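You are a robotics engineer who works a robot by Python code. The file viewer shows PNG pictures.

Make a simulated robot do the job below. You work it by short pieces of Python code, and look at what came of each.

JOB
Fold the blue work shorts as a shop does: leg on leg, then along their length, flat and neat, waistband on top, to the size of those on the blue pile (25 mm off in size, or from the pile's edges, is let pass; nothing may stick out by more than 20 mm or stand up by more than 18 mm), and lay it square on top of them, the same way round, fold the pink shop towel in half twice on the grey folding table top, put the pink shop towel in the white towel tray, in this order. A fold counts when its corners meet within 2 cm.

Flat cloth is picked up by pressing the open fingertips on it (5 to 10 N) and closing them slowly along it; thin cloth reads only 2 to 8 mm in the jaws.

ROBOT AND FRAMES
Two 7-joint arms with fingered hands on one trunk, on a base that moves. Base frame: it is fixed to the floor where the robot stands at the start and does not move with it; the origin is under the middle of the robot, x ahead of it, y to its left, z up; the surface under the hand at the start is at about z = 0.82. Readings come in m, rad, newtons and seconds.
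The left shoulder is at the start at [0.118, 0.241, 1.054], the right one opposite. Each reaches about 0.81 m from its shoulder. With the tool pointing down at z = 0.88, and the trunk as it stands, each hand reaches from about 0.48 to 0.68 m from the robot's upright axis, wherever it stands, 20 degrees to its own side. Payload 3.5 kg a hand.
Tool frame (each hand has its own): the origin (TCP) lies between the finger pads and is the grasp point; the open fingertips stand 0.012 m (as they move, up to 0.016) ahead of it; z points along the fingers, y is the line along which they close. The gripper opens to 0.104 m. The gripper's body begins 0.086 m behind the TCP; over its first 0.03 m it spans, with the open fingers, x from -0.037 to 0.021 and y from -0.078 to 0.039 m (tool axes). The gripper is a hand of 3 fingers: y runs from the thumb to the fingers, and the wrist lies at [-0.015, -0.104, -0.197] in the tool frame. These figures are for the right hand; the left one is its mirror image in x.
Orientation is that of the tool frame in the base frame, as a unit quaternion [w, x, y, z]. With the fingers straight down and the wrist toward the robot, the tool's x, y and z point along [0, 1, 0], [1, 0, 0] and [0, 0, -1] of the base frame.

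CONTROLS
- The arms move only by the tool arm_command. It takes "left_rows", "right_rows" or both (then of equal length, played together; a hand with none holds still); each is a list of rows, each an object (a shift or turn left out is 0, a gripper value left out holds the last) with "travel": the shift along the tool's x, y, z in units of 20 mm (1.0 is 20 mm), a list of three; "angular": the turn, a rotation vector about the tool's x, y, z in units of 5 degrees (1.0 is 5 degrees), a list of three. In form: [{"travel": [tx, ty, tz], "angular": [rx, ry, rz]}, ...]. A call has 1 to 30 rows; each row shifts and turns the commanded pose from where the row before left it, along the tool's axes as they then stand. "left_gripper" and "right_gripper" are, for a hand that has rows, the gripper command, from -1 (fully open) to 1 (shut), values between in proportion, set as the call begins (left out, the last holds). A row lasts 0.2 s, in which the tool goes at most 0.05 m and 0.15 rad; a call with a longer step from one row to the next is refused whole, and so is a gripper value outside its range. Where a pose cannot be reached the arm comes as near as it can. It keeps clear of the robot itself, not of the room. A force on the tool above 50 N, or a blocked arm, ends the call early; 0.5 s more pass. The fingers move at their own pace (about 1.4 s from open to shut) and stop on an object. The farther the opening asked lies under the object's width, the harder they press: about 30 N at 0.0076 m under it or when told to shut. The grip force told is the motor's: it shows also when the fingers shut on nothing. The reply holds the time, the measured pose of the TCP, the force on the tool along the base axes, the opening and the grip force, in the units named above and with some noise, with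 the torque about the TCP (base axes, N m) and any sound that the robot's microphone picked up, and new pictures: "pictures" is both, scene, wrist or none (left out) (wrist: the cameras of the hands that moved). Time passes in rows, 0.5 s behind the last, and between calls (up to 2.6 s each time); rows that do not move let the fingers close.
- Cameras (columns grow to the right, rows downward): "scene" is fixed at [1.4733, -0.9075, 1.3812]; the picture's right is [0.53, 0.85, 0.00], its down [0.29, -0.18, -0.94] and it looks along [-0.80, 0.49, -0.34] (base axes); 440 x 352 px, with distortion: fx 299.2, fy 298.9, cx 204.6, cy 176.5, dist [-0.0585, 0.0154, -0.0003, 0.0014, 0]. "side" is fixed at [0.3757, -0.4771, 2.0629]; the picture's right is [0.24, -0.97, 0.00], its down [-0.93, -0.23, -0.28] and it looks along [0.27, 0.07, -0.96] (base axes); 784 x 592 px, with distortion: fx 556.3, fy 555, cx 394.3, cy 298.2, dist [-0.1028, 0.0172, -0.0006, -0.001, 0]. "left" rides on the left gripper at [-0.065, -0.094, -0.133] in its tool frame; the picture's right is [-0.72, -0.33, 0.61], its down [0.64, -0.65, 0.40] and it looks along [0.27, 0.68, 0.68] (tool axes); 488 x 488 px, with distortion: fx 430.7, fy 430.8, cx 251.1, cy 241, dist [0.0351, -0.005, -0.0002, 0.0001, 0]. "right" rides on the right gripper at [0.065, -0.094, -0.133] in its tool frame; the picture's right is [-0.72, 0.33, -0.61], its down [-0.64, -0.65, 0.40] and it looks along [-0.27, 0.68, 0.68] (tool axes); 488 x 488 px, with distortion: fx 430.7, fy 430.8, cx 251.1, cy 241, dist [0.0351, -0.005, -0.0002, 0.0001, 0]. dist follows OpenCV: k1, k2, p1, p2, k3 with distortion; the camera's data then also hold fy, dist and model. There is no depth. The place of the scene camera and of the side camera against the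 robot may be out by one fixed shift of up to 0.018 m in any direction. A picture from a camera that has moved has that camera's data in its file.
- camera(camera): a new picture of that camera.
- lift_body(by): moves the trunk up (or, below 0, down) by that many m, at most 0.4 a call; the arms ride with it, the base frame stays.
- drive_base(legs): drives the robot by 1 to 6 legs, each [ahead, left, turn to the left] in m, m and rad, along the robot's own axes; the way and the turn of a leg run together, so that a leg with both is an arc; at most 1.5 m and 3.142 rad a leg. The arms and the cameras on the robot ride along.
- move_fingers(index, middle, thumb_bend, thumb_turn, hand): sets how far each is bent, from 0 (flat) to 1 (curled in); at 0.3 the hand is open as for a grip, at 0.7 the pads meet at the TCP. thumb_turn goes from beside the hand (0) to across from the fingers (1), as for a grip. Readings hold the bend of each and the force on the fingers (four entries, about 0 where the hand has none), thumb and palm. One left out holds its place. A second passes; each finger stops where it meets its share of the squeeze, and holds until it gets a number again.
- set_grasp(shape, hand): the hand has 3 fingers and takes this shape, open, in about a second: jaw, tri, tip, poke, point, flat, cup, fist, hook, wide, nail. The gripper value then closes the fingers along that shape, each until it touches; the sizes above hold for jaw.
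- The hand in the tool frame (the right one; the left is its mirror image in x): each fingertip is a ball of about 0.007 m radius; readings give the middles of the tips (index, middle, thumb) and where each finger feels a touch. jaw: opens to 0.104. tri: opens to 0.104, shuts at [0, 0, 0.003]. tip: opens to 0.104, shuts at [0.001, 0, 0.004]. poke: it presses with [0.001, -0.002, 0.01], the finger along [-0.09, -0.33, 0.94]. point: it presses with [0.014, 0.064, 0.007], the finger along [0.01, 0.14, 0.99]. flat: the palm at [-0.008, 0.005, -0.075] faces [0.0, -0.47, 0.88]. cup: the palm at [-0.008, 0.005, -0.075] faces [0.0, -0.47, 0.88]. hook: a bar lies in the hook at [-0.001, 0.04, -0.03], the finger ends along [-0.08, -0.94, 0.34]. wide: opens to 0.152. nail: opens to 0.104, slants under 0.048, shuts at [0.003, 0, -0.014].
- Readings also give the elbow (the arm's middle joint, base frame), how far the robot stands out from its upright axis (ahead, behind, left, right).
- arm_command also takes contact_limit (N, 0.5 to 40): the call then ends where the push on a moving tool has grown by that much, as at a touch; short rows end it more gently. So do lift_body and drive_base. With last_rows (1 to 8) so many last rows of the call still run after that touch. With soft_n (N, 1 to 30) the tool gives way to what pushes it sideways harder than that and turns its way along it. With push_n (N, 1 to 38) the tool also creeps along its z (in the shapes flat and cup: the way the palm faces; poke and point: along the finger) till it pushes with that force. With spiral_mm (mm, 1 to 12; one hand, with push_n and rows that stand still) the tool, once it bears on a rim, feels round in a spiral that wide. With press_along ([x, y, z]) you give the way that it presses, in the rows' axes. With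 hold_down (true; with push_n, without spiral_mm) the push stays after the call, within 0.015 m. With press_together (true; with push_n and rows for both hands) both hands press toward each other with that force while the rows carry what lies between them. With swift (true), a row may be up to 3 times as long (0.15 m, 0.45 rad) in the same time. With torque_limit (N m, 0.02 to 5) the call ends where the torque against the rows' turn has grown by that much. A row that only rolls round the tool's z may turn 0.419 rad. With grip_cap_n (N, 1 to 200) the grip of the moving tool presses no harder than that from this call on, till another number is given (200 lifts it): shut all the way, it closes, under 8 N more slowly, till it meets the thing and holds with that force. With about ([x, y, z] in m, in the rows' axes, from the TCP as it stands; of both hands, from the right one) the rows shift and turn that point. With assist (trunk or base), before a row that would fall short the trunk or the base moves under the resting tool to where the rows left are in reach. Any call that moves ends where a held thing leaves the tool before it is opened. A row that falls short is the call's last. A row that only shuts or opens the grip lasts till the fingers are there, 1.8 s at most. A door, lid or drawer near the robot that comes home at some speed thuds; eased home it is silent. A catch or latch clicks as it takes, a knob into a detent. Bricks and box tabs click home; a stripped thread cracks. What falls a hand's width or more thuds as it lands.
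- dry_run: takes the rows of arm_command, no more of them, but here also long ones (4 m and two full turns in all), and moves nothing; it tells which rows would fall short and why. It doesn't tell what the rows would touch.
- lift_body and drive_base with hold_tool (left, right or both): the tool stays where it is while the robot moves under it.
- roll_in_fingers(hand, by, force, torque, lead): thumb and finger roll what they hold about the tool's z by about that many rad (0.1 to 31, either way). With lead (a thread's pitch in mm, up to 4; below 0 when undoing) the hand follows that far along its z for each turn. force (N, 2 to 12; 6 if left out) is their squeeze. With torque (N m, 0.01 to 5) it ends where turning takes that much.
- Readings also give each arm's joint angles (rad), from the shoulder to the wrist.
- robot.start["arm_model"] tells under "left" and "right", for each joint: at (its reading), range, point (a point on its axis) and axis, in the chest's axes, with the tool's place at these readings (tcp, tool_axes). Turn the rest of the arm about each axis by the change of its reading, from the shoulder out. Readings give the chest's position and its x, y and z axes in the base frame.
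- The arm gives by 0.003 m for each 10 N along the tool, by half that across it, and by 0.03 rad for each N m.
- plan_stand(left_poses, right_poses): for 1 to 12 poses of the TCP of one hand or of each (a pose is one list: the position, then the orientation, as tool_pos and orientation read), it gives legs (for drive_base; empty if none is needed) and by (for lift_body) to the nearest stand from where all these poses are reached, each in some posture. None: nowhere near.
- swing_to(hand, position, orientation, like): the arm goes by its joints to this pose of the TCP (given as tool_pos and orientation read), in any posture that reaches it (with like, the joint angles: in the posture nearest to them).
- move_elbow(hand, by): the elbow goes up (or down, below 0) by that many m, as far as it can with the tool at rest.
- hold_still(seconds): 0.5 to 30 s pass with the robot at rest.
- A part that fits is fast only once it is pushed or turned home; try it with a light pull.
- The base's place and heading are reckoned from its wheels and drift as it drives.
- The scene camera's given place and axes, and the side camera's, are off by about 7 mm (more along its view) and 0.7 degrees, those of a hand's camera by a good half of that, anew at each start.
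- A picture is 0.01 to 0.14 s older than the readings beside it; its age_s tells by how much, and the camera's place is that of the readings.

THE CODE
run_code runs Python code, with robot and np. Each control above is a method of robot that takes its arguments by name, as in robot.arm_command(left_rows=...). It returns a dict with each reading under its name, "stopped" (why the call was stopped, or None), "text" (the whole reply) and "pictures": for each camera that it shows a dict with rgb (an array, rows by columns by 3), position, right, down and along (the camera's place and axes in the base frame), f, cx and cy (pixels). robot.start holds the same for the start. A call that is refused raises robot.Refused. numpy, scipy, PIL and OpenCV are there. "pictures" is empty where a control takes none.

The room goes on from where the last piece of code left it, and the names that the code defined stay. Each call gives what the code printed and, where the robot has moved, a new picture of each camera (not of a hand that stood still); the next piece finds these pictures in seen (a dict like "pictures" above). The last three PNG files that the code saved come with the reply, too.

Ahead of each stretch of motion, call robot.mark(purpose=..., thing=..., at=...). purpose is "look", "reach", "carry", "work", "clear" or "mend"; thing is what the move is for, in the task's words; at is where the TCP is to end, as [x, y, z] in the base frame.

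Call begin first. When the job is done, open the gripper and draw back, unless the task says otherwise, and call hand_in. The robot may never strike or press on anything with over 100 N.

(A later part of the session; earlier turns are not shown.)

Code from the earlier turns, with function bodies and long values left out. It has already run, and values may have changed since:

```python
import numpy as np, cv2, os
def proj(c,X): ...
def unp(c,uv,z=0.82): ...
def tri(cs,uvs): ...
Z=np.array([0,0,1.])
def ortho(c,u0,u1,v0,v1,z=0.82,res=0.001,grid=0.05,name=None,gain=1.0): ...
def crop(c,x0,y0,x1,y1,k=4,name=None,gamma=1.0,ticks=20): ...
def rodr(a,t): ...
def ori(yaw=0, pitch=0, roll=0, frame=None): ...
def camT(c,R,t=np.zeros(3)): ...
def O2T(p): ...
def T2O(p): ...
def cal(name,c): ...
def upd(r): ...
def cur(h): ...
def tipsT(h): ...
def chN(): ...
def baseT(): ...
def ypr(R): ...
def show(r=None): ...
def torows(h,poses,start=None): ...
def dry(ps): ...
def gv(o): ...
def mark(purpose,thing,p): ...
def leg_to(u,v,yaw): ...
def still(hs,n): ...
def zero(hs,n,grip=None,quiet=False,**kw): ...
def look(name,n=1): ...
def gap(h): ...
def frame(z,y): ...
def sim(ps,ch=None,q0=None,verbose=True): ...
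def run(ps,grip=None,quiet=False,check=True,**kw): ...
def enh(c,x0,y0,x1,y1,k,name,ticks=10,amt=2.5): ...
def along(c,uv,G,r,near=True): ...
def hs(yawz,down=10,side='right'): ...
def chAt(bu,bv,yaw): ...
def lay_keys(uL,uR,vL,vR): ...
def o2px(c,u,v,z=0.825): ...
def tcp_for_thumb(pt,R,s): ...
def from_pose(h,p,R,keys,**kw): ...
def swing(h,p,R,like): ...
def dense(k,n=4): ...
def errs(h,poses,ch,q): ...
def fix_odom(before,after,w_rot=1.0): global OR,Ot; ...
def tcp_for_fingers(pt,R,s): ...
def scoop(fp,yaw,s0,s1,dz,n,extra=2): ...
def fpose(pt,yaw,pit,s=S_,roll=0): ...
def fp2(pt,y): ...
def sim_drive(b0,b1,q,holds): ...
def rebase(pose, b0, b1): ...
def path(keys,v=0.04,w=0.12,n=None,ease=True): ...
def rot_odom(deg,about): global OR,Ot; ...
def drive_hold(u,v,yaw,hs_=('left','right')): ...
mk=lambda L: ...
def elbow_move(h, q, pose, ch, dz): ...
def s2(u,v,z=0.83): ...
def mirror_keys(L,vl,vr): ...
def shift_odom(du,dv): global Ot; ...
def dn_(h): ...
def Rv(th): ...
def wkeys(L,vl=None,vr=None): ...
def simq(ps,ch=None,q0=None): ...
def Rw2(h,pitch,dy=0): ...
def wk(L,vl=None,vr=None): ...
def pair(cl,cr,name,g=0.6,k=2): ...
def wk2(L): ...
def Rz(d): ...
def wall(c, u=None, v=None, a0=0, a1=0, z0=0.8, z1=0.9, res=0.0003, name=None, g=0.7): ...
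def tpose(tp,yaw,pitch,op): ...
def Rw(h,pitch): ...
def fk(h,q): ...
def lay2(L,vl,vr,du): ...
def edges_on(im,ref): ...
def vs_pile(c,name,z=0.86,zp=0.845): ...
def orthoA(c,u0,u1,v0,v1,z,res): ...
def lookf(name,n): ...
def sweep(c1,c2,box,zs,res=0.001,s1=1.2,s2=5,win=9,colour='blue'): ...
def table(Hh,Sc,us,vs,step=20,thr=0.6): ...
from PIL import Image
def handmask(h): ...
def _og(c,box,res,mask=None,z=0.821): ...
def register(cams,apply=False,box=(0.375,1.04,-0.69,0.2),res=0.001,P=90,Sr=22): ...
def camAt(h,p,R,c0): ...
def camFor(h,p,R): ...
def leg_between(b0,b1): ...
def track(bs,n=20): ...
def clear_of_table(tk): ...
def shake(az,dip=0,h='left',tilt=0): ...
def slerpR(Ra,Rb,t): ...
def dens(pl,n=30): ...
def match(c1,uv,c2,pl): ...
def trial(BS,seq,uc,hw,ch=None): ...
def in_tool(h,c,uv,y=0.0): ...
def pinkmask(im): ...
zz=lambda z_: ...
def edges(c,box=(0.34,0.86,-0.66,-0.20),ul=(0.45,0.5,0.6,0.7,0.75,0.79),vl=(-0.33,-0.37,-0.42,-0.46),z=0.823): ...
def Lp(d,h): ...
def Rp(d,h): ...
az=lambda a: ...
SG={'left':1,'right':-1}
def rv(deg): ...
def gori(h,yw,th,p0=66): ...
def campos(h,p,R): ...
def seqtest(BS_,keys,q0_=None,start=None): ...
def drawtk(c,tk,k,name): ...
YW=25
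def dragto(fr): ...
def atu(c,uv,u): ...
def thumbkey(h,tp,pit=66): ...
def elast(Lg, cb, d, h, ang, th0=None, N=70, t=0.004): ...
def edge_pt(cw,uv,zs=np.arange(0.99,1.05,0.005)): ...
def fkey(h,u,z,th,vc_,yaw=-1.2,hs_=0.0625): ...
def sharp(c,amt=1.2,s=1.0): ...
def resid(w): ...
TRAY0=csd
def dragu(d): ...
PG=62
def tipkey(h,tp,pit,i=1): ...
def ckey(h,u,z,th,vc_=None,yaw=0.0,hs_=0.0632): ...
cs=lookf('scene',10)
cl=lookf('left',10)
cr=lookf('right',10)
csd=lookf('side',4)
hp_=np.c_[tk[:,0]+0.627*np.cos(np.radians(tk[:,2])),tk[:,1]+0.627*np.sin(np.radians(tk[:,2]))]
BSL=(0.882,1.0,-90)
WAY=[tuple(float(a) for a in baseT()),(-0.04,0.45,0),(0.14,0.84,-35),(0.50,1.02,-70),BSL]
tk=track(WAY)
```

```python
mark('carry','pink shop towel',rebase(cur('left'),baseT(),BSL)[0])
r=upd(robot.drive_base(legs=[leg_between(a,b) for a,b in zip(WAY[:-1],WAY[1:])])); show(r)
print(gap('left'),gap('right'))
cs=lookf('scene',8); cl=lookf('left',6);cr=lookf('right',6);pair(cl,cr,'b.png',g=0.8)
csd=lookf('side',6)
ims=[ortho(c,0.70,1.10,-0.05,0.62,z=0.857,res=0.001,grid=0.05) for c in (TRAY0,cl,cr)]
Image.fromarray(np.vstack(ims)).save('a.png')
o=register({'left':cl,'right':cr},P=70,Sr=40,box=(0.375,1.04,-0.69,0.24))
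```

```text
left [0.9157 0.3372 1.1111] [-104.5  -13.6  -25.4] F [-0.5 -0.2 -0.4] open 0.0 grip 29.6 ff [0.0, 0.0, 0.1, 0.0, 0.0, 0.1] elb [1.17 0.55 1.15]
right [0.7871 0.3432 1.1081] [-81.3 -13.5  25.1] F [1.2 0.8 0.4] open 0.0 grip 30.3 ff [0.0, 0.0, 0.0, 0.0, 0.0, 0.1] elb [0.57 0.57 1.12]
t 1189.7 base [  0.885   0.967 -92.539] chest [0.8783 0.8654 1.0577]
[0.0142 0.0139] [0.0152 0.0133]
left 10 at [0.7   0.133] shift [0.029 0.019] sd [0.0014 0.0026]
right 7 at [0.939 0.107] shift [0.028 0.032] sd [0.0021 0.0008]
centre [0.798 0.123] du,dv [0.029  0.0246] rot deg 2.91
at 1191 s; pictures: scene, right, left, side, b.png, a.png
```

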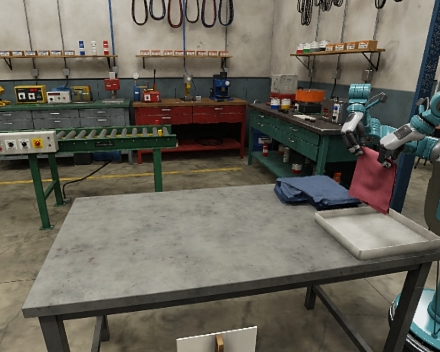

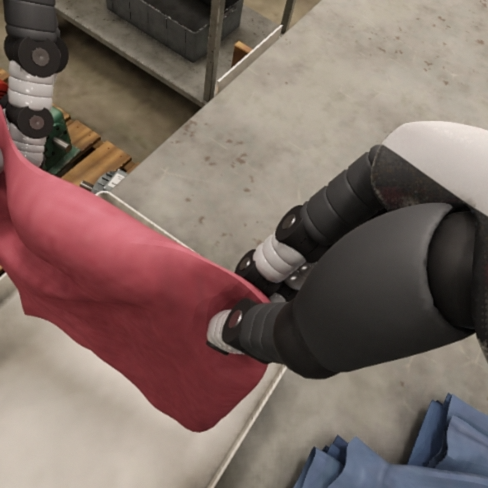

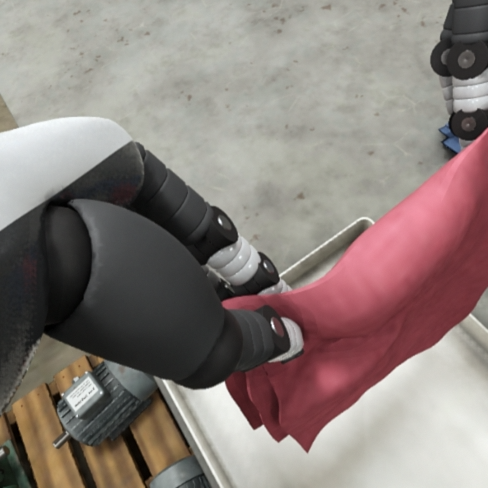

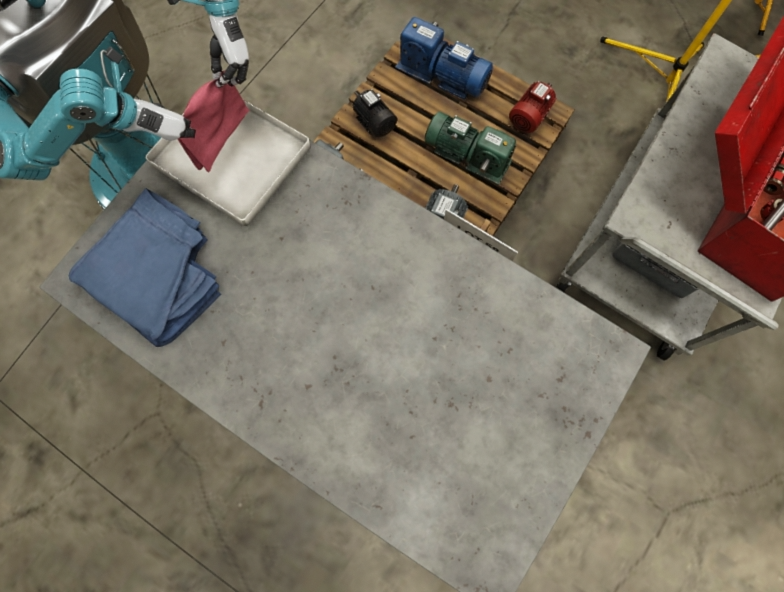

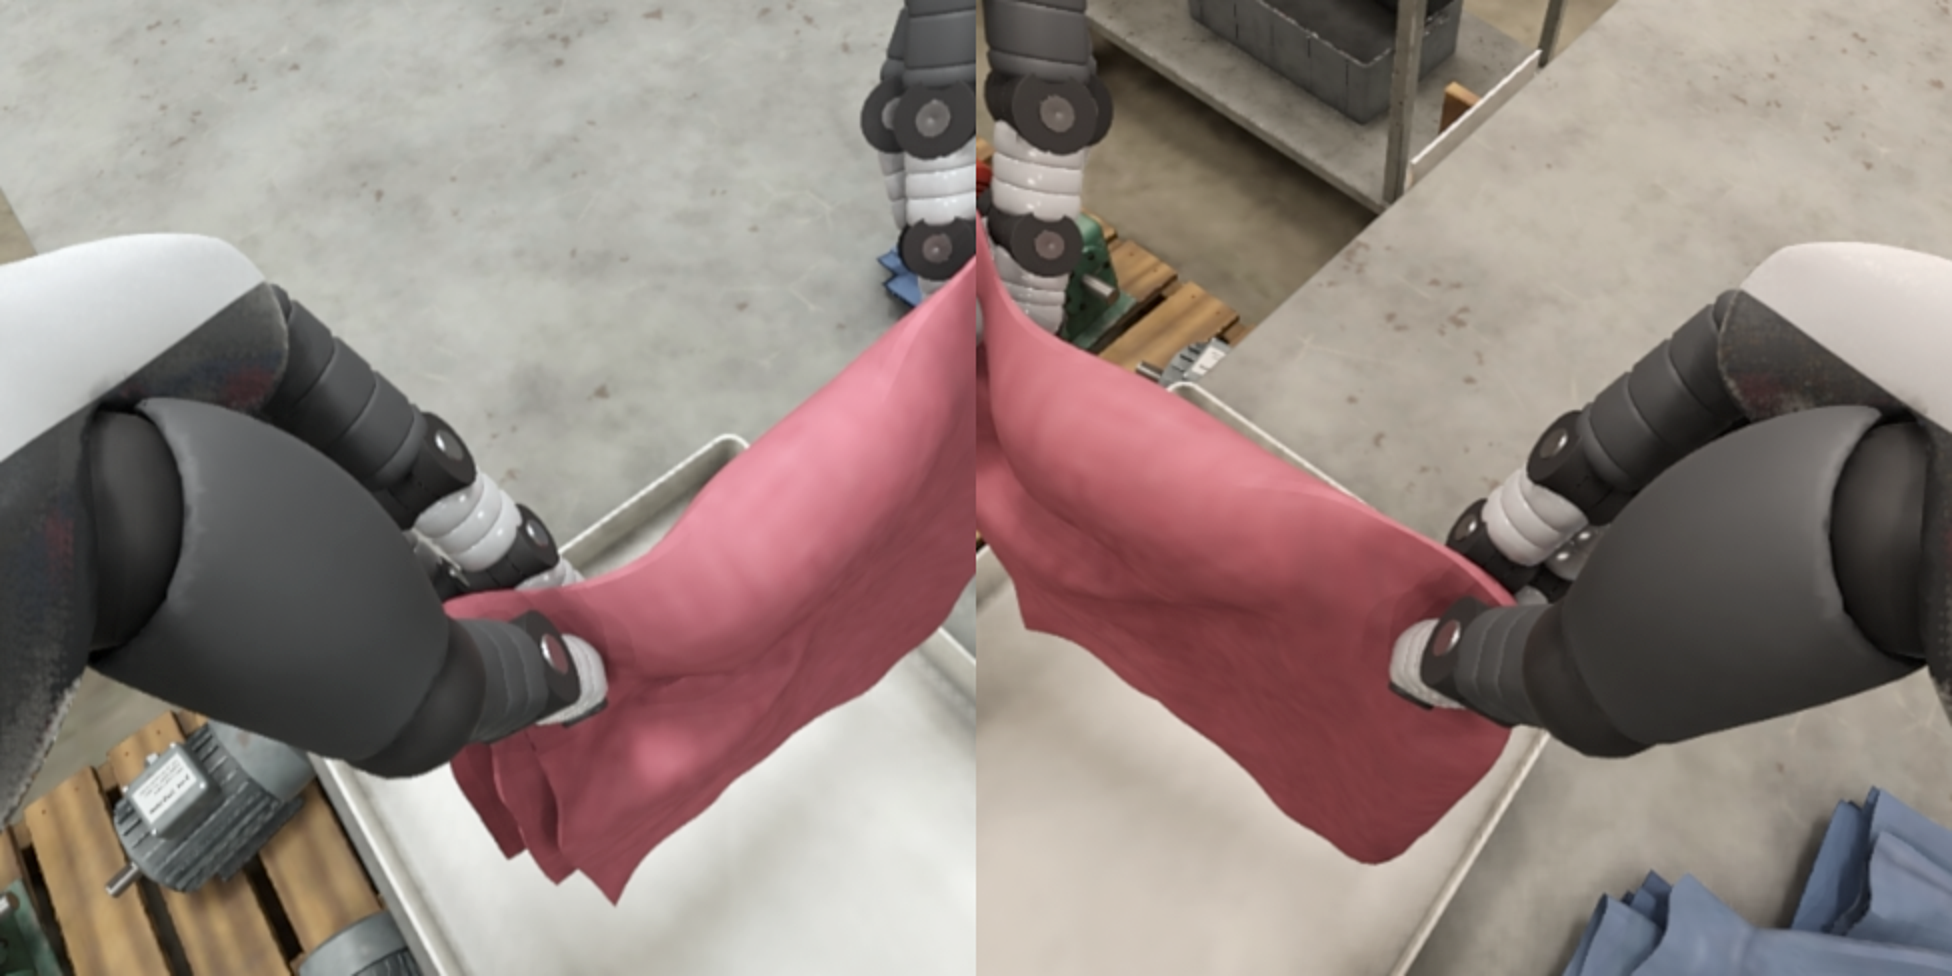

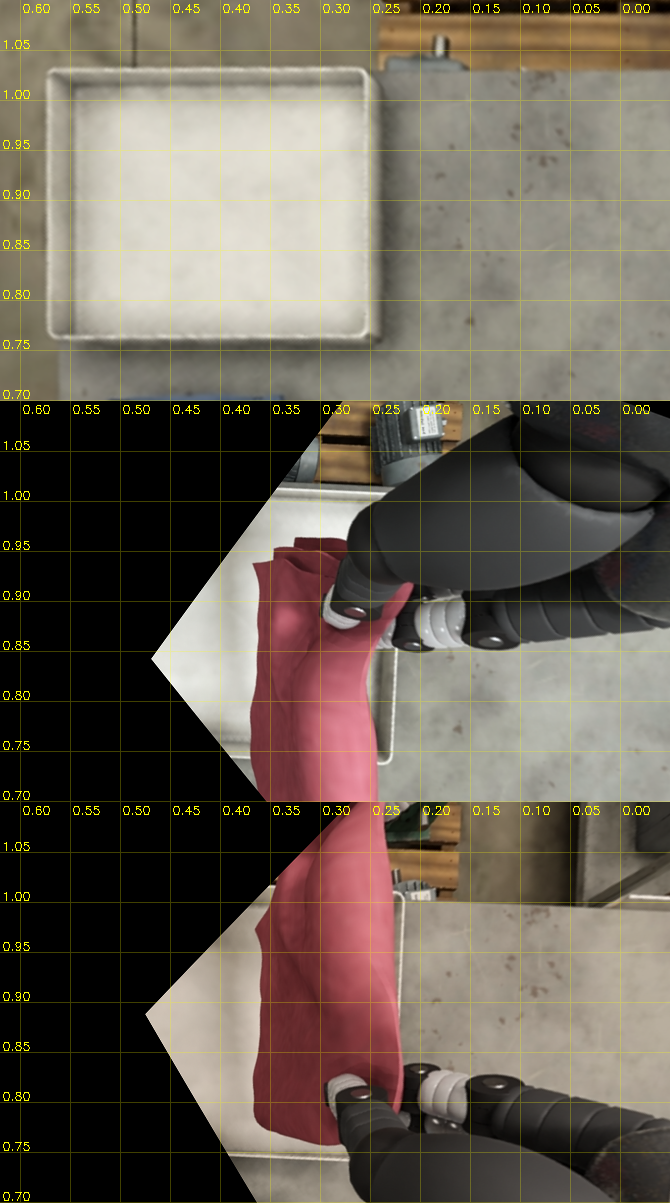

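```python
o=register({'left':cl,'right':cr},apply='rot',P=70,Sr=40,box=(0.375,1.04,-0.69,0.24))
cl=lookf('left',6);cr=lookf('right',6)
o=register({'left':cl,'right':cr},P=70,Sr=14,box=(0.375,1.04,-0.69,0.24))
show()
cs=lookf('scene',12);csd=lookf('side',12)
ims=[ortho(c,0.70,1.10,0.15,0.62,z=0.857,res=0.001,grid=0.05) for c in (TRAY0,cl,cr)]
Image.fromarray(np.hstack(ims)).save('a.png')
crop(sharp(cs,0.6),335,135,410,230,k=11,name='b.png',ticks=5,gamma=0.7)
crop(sharp(csd,0.6),165,65,265,180,k=9,name='c.png',ticks=5,gamma=0.7)
```

```text
left 10 at [0.7   0.133] shift [0.029 0.019] sd [0.0014 0.0026]
right 7 at [0.939 0.107] shift [0.028 0.032] sd [0.0021 0.0008]
centre [0.798 0.123] du,dv [0.029  0.0246] rot deg 2.91
left 11 at [0.733 0.15 ] shift [0.001 0.   ] sd [0.0003 0.0003]
right 7 at [0.965 0.133] shift [-0.002  0.   ] sd [0.0005 0.    ]
centre [0.824 0.143] du,dv [ 0.     -0.0001] rot deg -0.03
left [0.9336 0.3675 1.1111] [-101.6  -13.6  -25.4] F [-0.5 -0.2 -0.4] open 0.0 grip 29.6 ff [0.0, 0.0, 0.1, 0.0, 0.0, 0.1] elb [1.18 0.59 1.15]
right [0.8049 0.367  1.1081] [-78.4 -13.5  25.1] F [1.1 0.9 0.4] open 0.0 grip 30.3 ff [0.0, 0.0, 0.0, 0.0, 0.0, 0.1] elb [0.57 0.58 1.12]
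t 1189.7 base [  0.871   0.995 -89.627] chest [0.8695 0.8931 1.0577]
at 1191 s; pictures: a.png, b.png, c.png
```

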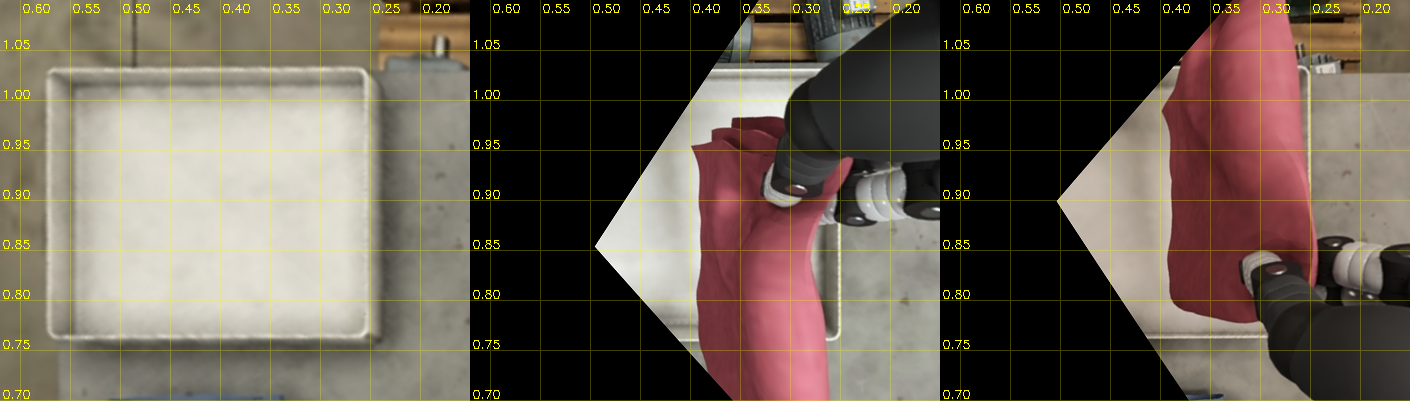

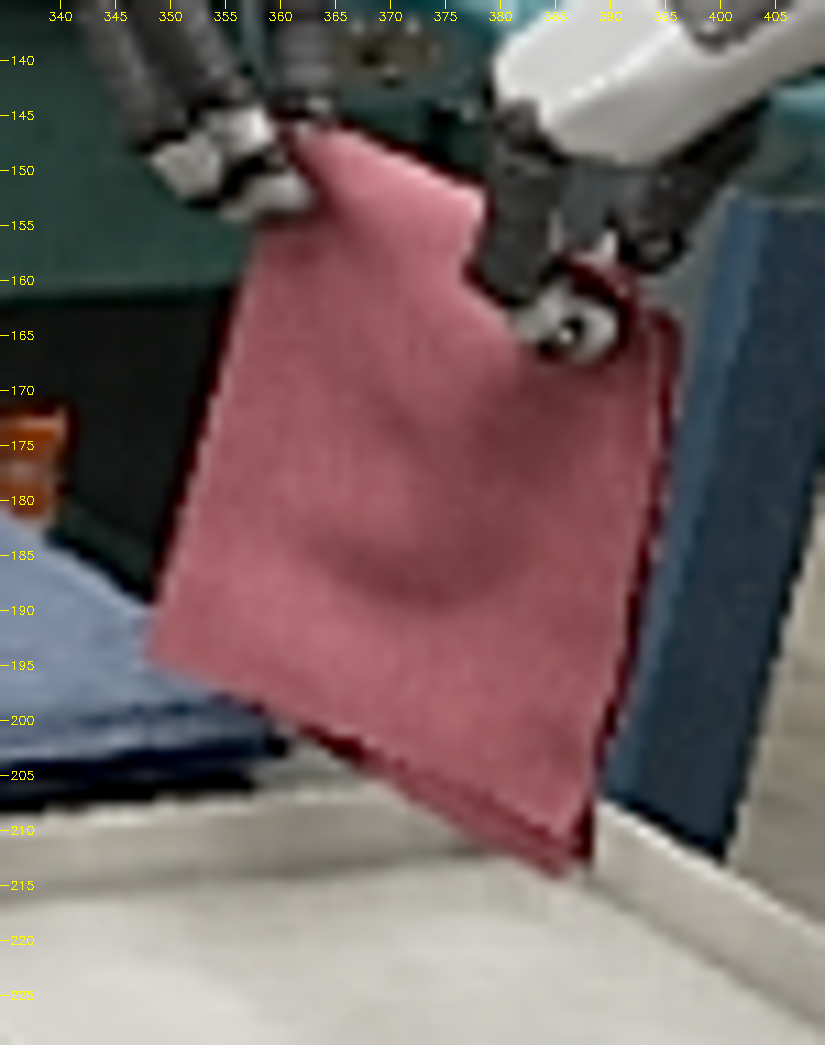

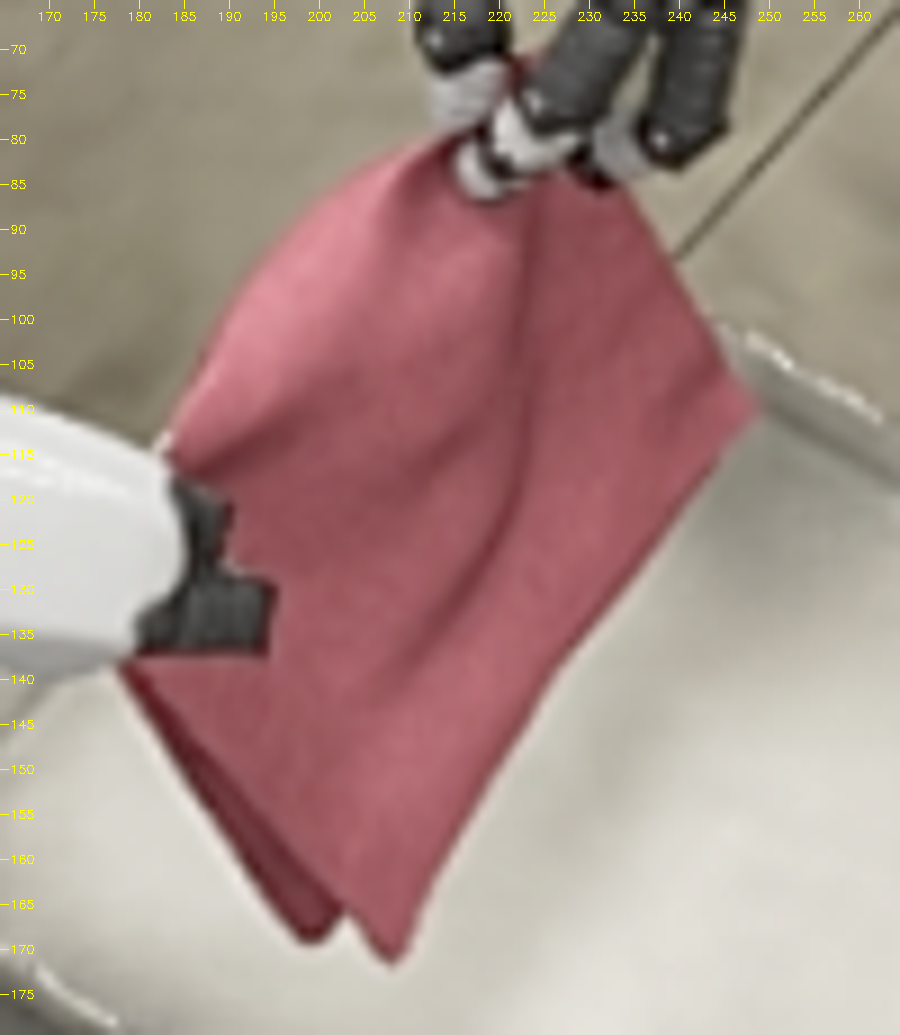

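```python
crop(sharp(cl,0.6),220,360,340,470,k=8,name='a.png',ticks=10,gamma=0.55)
print('A side+scene',tri([csd,cs],[(249,109.5),(387,211)]))
print('A side+left',tri([csd,cl],[(249,109.5),(254.5,430)]))
print('B scene+left1',tri([cs,cl],[(385.5,214.5),(254.5,430)]))
print('B scene+left2',tri([cs,cl],[(385.5,214.5),(279,442)]))
print('C scene+left2',tri([cs,cl],[(388.3,213.7),(279,442)]))
print('D',tri([cl,cr],[(308,453),(25,313)]))
print('Rtop',tri([csd,cs],[(208,172),(347,194.5)]),'Rlow',tri([csd,cr],[(199,169.5),(199,432)]))
for nm,P_ in (('D',tri([cl,cr],[(308,453),(25,313)])[0]),): print(proj(cs,np.array([P_])))
```

```text
A side+scene (array([0.9758, 0.3738, 0.9525]), [0.0008, 0.0008])
A side+left (array([0.9747, 0.3738, 0.9516]), [0.001, 0.001])
B scene+left1 (array([0.975 , 0.3725, 0.9401]), [0.0003, 0.0003])
B scene+left2 (array([0.9641, 0.3865, 0.9324]), [0.0017, 0.0017])
C scene+left2 (array([0.9664, 0.3895, 0.9374]), [0.0019, 0.0019])
D (array([0.9524, 0.4045, 0.9385]), [0.0007, 0.0007])
Rtop (array([0.7981, 0.3572, 0.9363]), [0.0006, 0.0006]) Rlow (array([0.7972, 0.3928, 0.9159]), [0.0002, 0.0002])
[[388.4007 210.9069]]
at 1191 s; pictures: a.png
```

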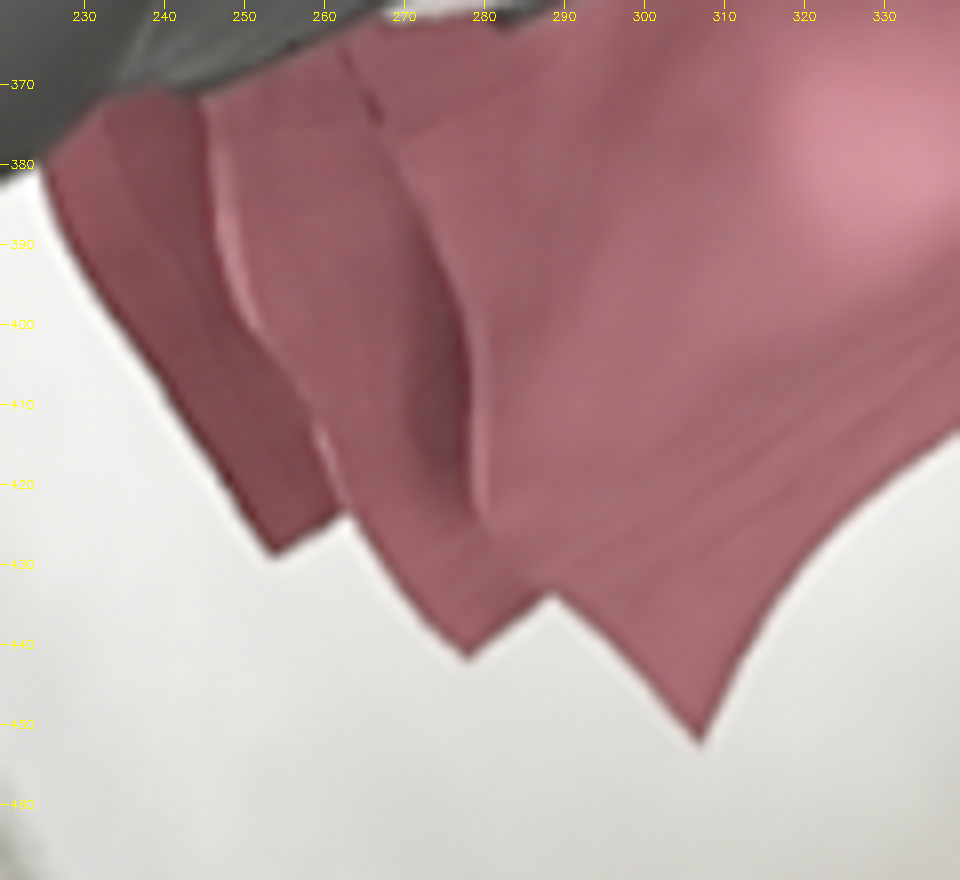

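```python
def tkey(h,v_,z,th,uc=0.875,hs_=0.0635,yaw=-90.0):
    Rz_=rodr(Z,np.radians(yaw))
    return (np.array([uc,v_,z])+Rz_@np.array([0,SG[h]*hs_,0]),Rz_@rv(th)@ori(-SG[h]*YW,PG))
KK={'left':[tkey('left',0.345,1.05,82)],'right':[tkey('right',0.352,1.045,12,hs_=0.062)]}
ps=path(KK,v=0.02,w=0.09); print(len(ps['left']),simq(ps)[1])
mark('carry','pink shop towel',KK['left'][-1][0])
run(ps)
upd(robot.hold_still(seconds=1.0))
def views():
    global cs,csd,cl,cr
    cs=lookf('scene',10);csd=lookf('side',10);cl=lookf('left',5);cr=lookf('right',5)
    pair(cl,cr,'a.png',g=0.7)
views()
crop(sharp(cs,0.6),335,150,410,245,k=11,name='b.png',ticks=5,gamma=0.7)
crop(sharp(csd,0.6),180,80,280,200,k=9,name='c.png',ticks=5,gamma=0.7)
```

```text
14 sim left err 0.0 lowest joint over table 1.119 q [ 2.04  0.3  -1.16  0.95  1.61 -1.55  0.7 ] elbow [1.17 0.59 1.12]
sim right err 0.0 lowest joint over table 0.976 q [ 1.49  0.67 -1.02  2.1   0.24 -0.99  1.13] elbow [0.46 0.63 0.98]

left [0.9379 0.3446 1.0497] [-102.   -17.1  -26.2] F [-0.  -0.7  0.3] open 0.0 grip 30.0 ff [0.0, 0.1, 0.0, 0.1, 0.0, 0.0] elb [1.17 0.58 1.12]
right [0.8137 0.3519 1.0465] [-71.2  50.8   7.7] F [0.  0.9 0. ] open 0.0 grip 30.2 ff [0.0, 0.0, 0.0, 0.0, 0.1, 0.0] elb [0.46 0.63 0.98]
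t 1194.6 base [  0.871   0.995 -89.741] chest [0.8687 0.8925 1.0584]
at 1196 s; pictures: scene, right, left, side, a.png, b.png, c.png
```

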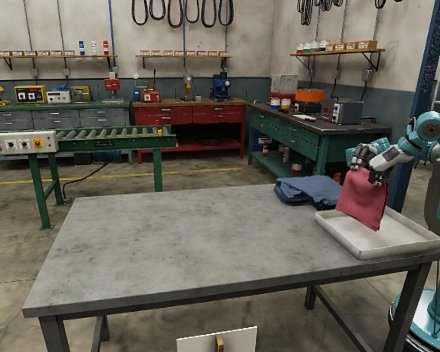

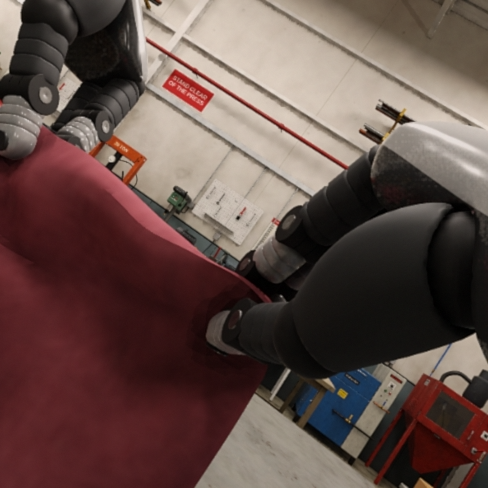

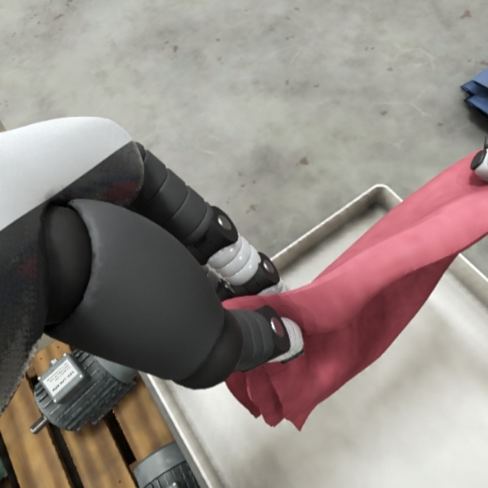

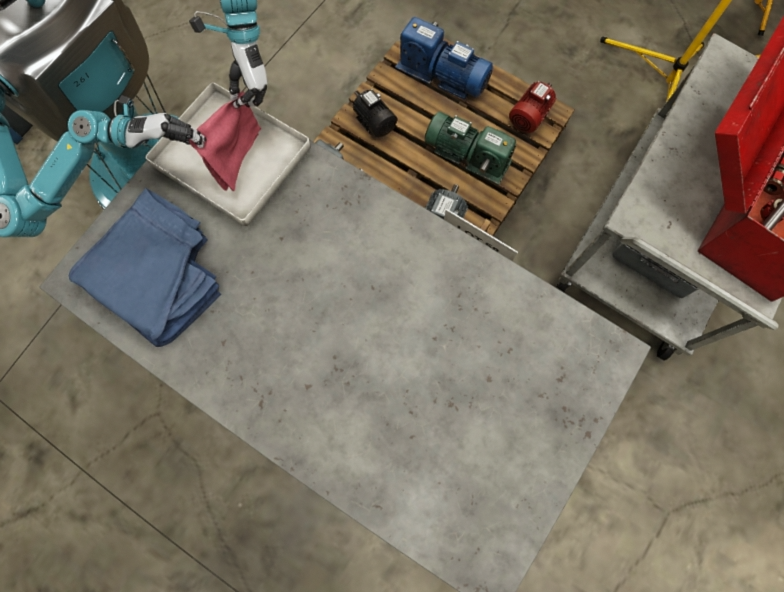

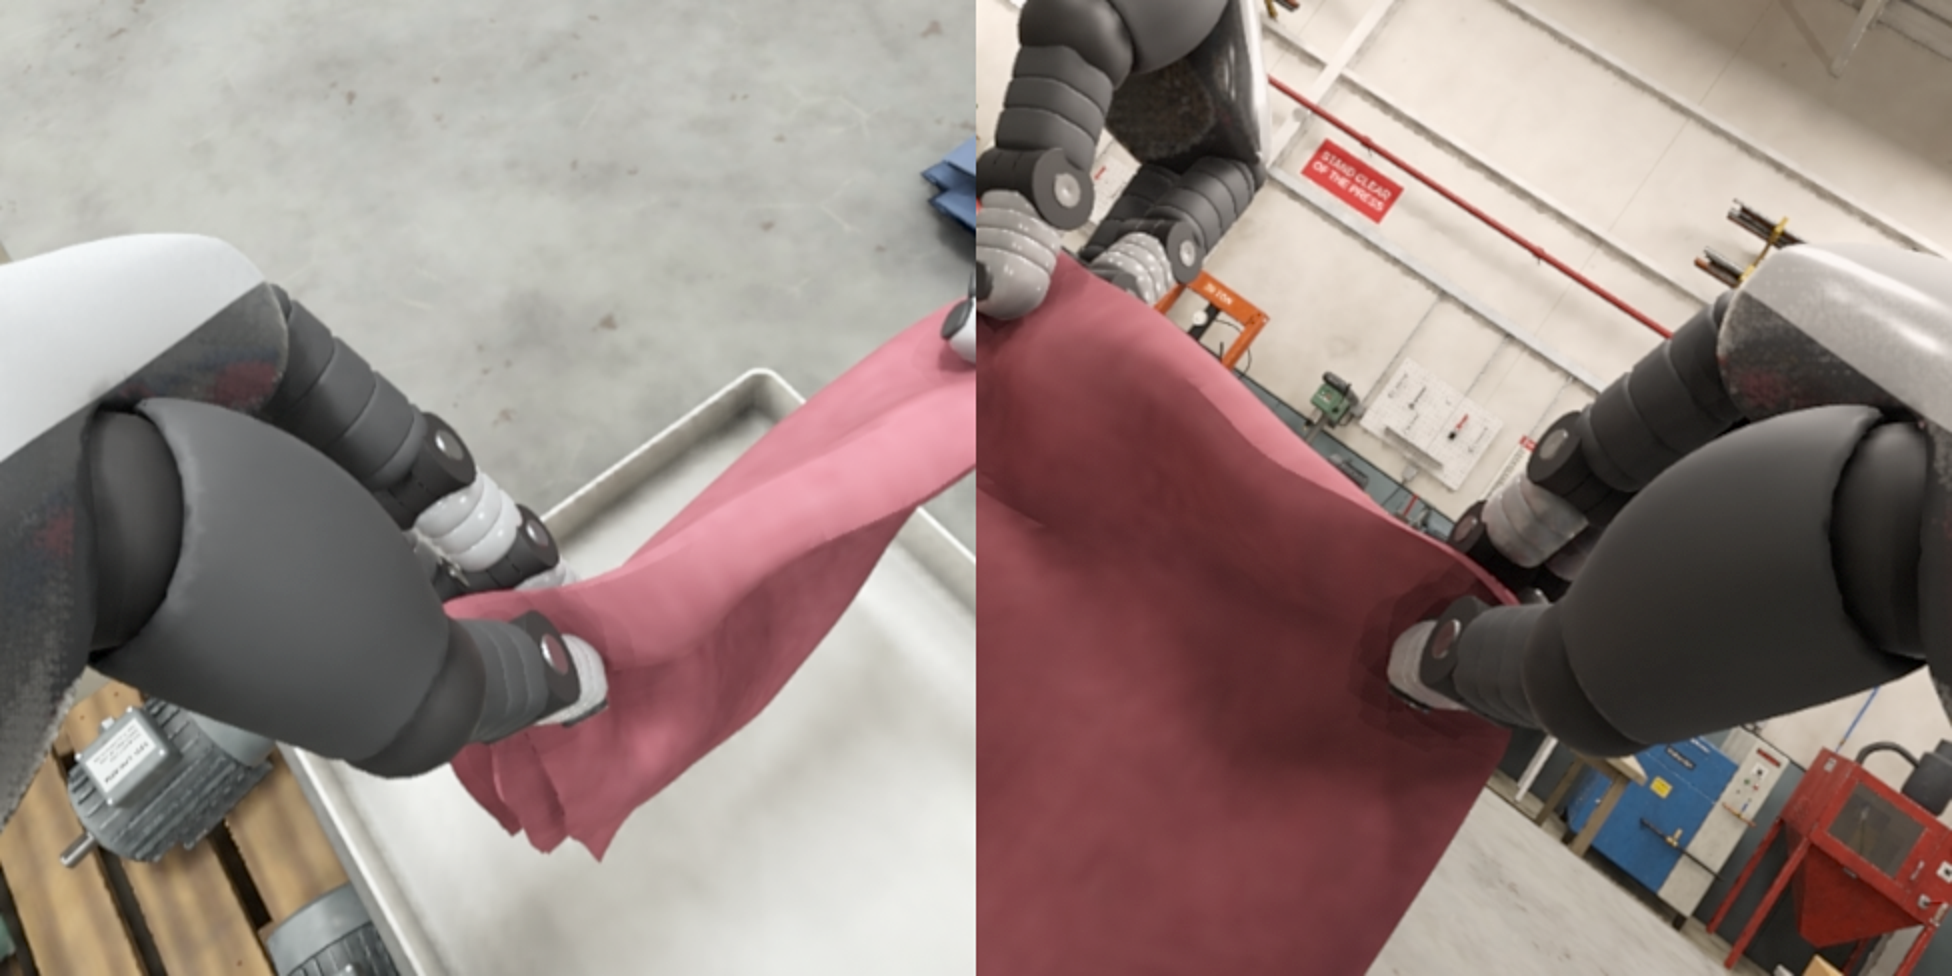

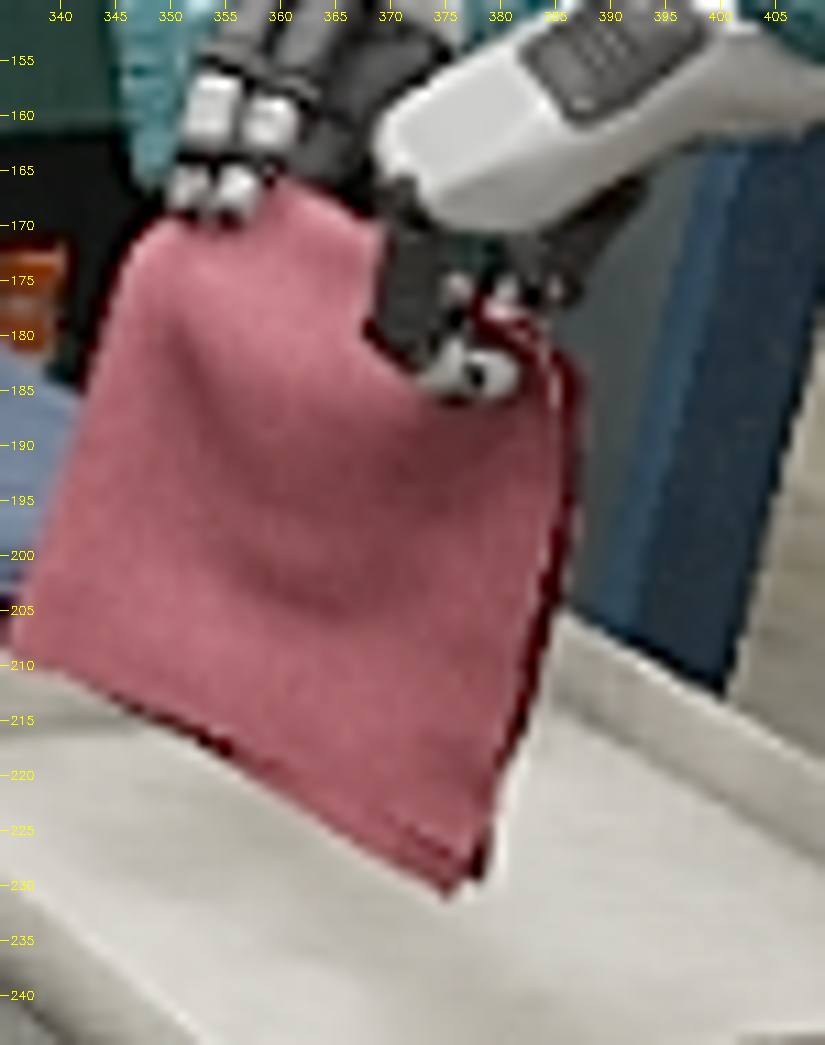

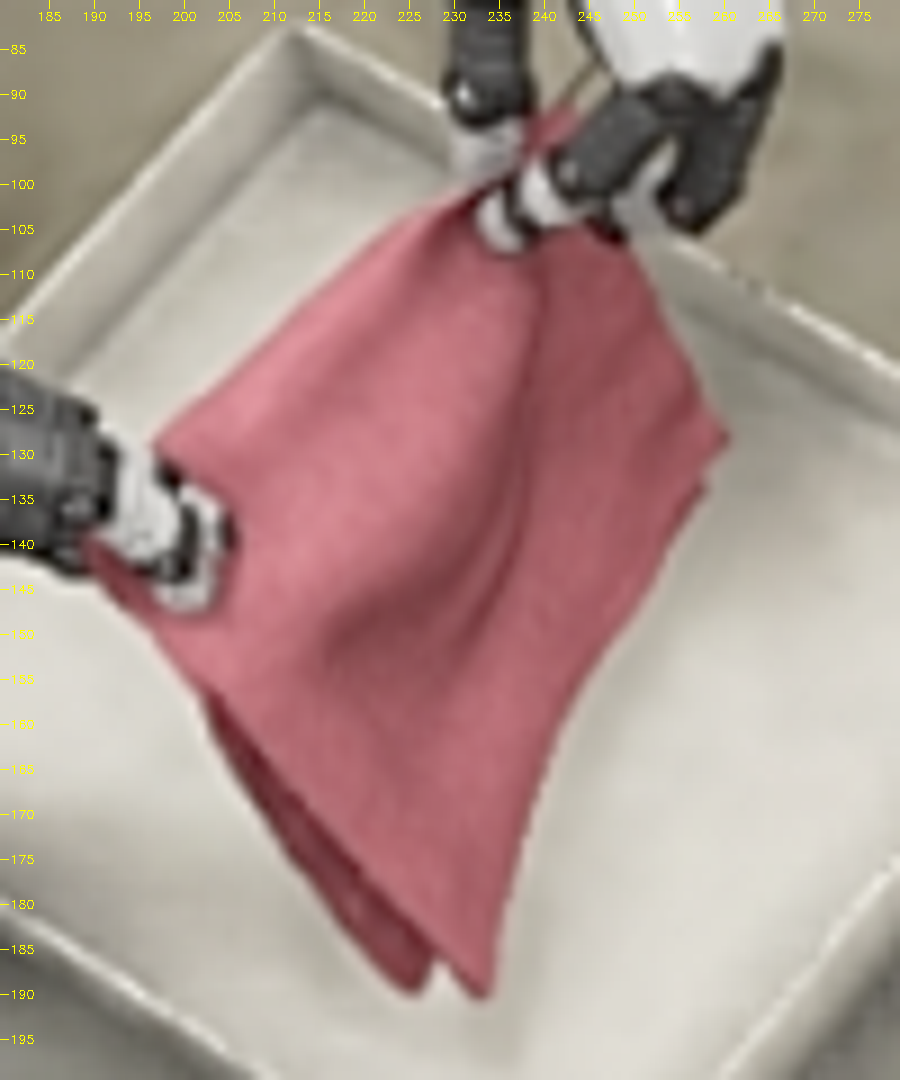

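```python
crop(sharp(cl,0.6),220,360,340,450,k=9,name='a.png',ticks=10,gamma=0.6)
print('A',tri([csd,cs],[(260.7,128),(377,227.7)]))
print('B',tri([csd,cs],[(258.3,133.7),(375.5,231.3)]))
print('Rtop',tri([csd,cs],[(233.3,190.8),(335,209)]))
for nm,P_ in (('A',tri([csd,cs],[(260.7,128),(377,227.7)])[0]),('B',tri([csd,cs],[(258.3,133.7),(375.5,231.3)])[0])): print(nm,proj(cl,np.array([P_])))
print('C',tri([cl,cs],[(273,426.5),(378.3,229.8)]))
for nm,uv in (('1',(257,417)),('2',(273,426.5)),('3',(300.5,431))): print(nm,[unp(cl,np.array([uv]),z_)[0].round(4).tolist() for z_ in (0.875,0.885,0.895)])
```

```text
A (array([0.9738, 0.3532, 0.893 ]), [0.0002, 0.0002])
B (array([0.9652, 0.3593, 0.8738]), [0.0002, 0.0002])
Rtop (array([0.8066, 0.3081, 0.884 ]), [0.001, 0.001])
A [[255.8427 414.5951]]
B [[273.4966 416.3596]]
C (array([0.969 , 0.3651, 0.8809]), [0.0, 0.0])
1 [[0.9753, 0.3528, 0.875], [0.9746, 0.3539, 0.885], [0.9739, 0.3551, 0.895]]
2 [[0.9694, 0.3646, 0.875], [0.9688, 0.3654, 0.885], [0.9683, 0.3662, 0.895]]
3 [[0.9549, 0.3782, 0.875], [0.9549, 0.3786, 0.885], [0.9548, 0.379, 0.895]]
at 1196 s; pictures: a.png
```

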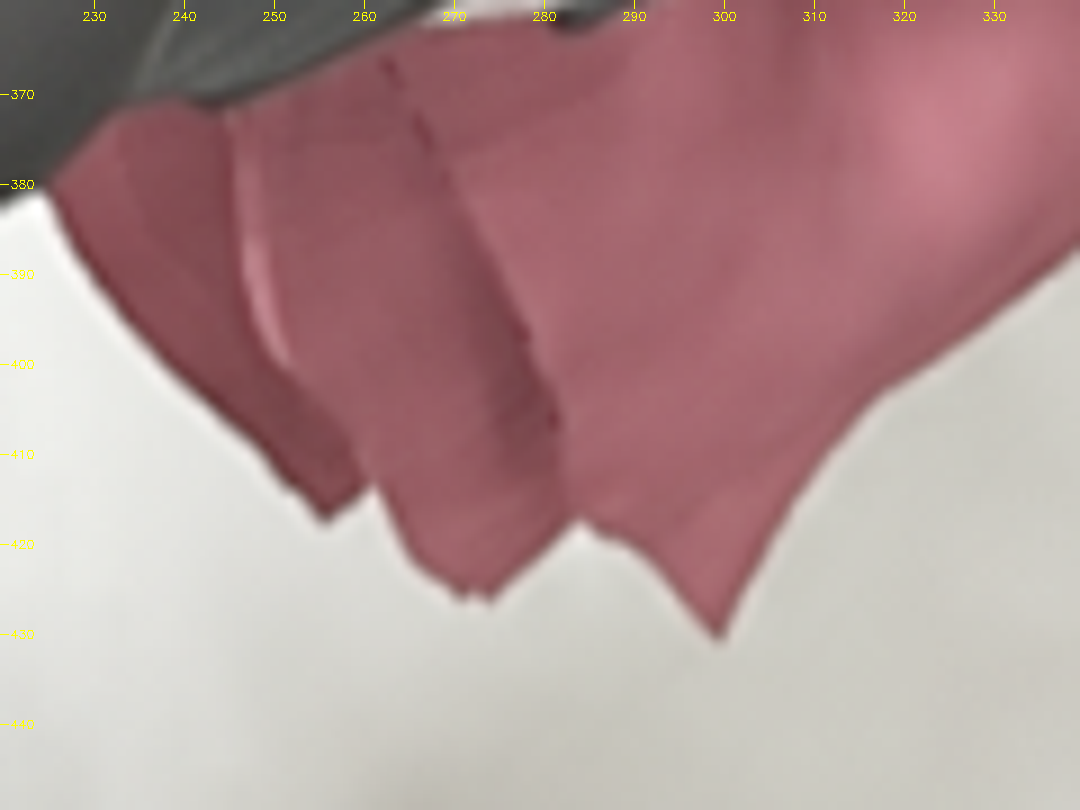

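```python
def both(v_,z,thL,thR,dv=0.0,dz=0.0): return {'left':tkey('left',v_,z,thL),'right':tkey('right',v_+dv,z+dz,thR,hs_=0.063)}
KL_=[both(0.305,1.02,70,38,0.016,-0.003),both(0.305,0.995,66,40,0.014,-0.003),both(0.335,0.960,58,42,0.008,-0.002)]
KK={h:[k[h] for k in KL_] for h in SG}
ps=path(KK,v=0.012,w=0.07); print(len(ps['left']),simq(ps)[1])
mark('carry','pink shop towel',both(0.47,0.855,38,38)['left'][0])
run(ps)
views()
crop(sharp(cs,0.6),325,175,410,260,k=11,name='b.png',ticks=5,gamma=0.7)
ortho(csd,0.75,1.05,0.24,0.60,z=0.83,res=0.0004,name='c.png');
```

```text
14 sim left err 0.0002 lowest joint over table 1.045 q [ 1.78  0.58 -1.23  1.6   1.2  -1.1   0.93] elbow [1.25 0.61 1.04]
sim right err 0.0002 lowest joint over table 0.981 q [ 1.54  0.61 -1.05  1.86  0.76 -1.1   1.02] elbow [0.48 0.62 0.99]

left [0.9387 0.3338 0.9605] [-101.4    5.7  -21. ] F [-0.5 -0.5  0.4] open 0.0 grip 30.1 ff [0.0, 0.1, 0.0, 0.1, 0.0, 0.0] elb [1.25 0.61 1.05]
right [0.8121 0.3415 0.9577] [-78.2  22.1  17.9] F [ 0.7 -0.3  0.6] open 0.0 grip 29.9 ff [0.0, 0.1, 0.0, 0.0, 0.0, 0.1] elb [0.48 0.62 0.99]
t 1199.2 base [  0.871   0.995 -89.741] chest [0.8687 0.8923 1.0579]
at 1199 s; pictures: scene, right, left, side, a.png, b.png, c.png
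```

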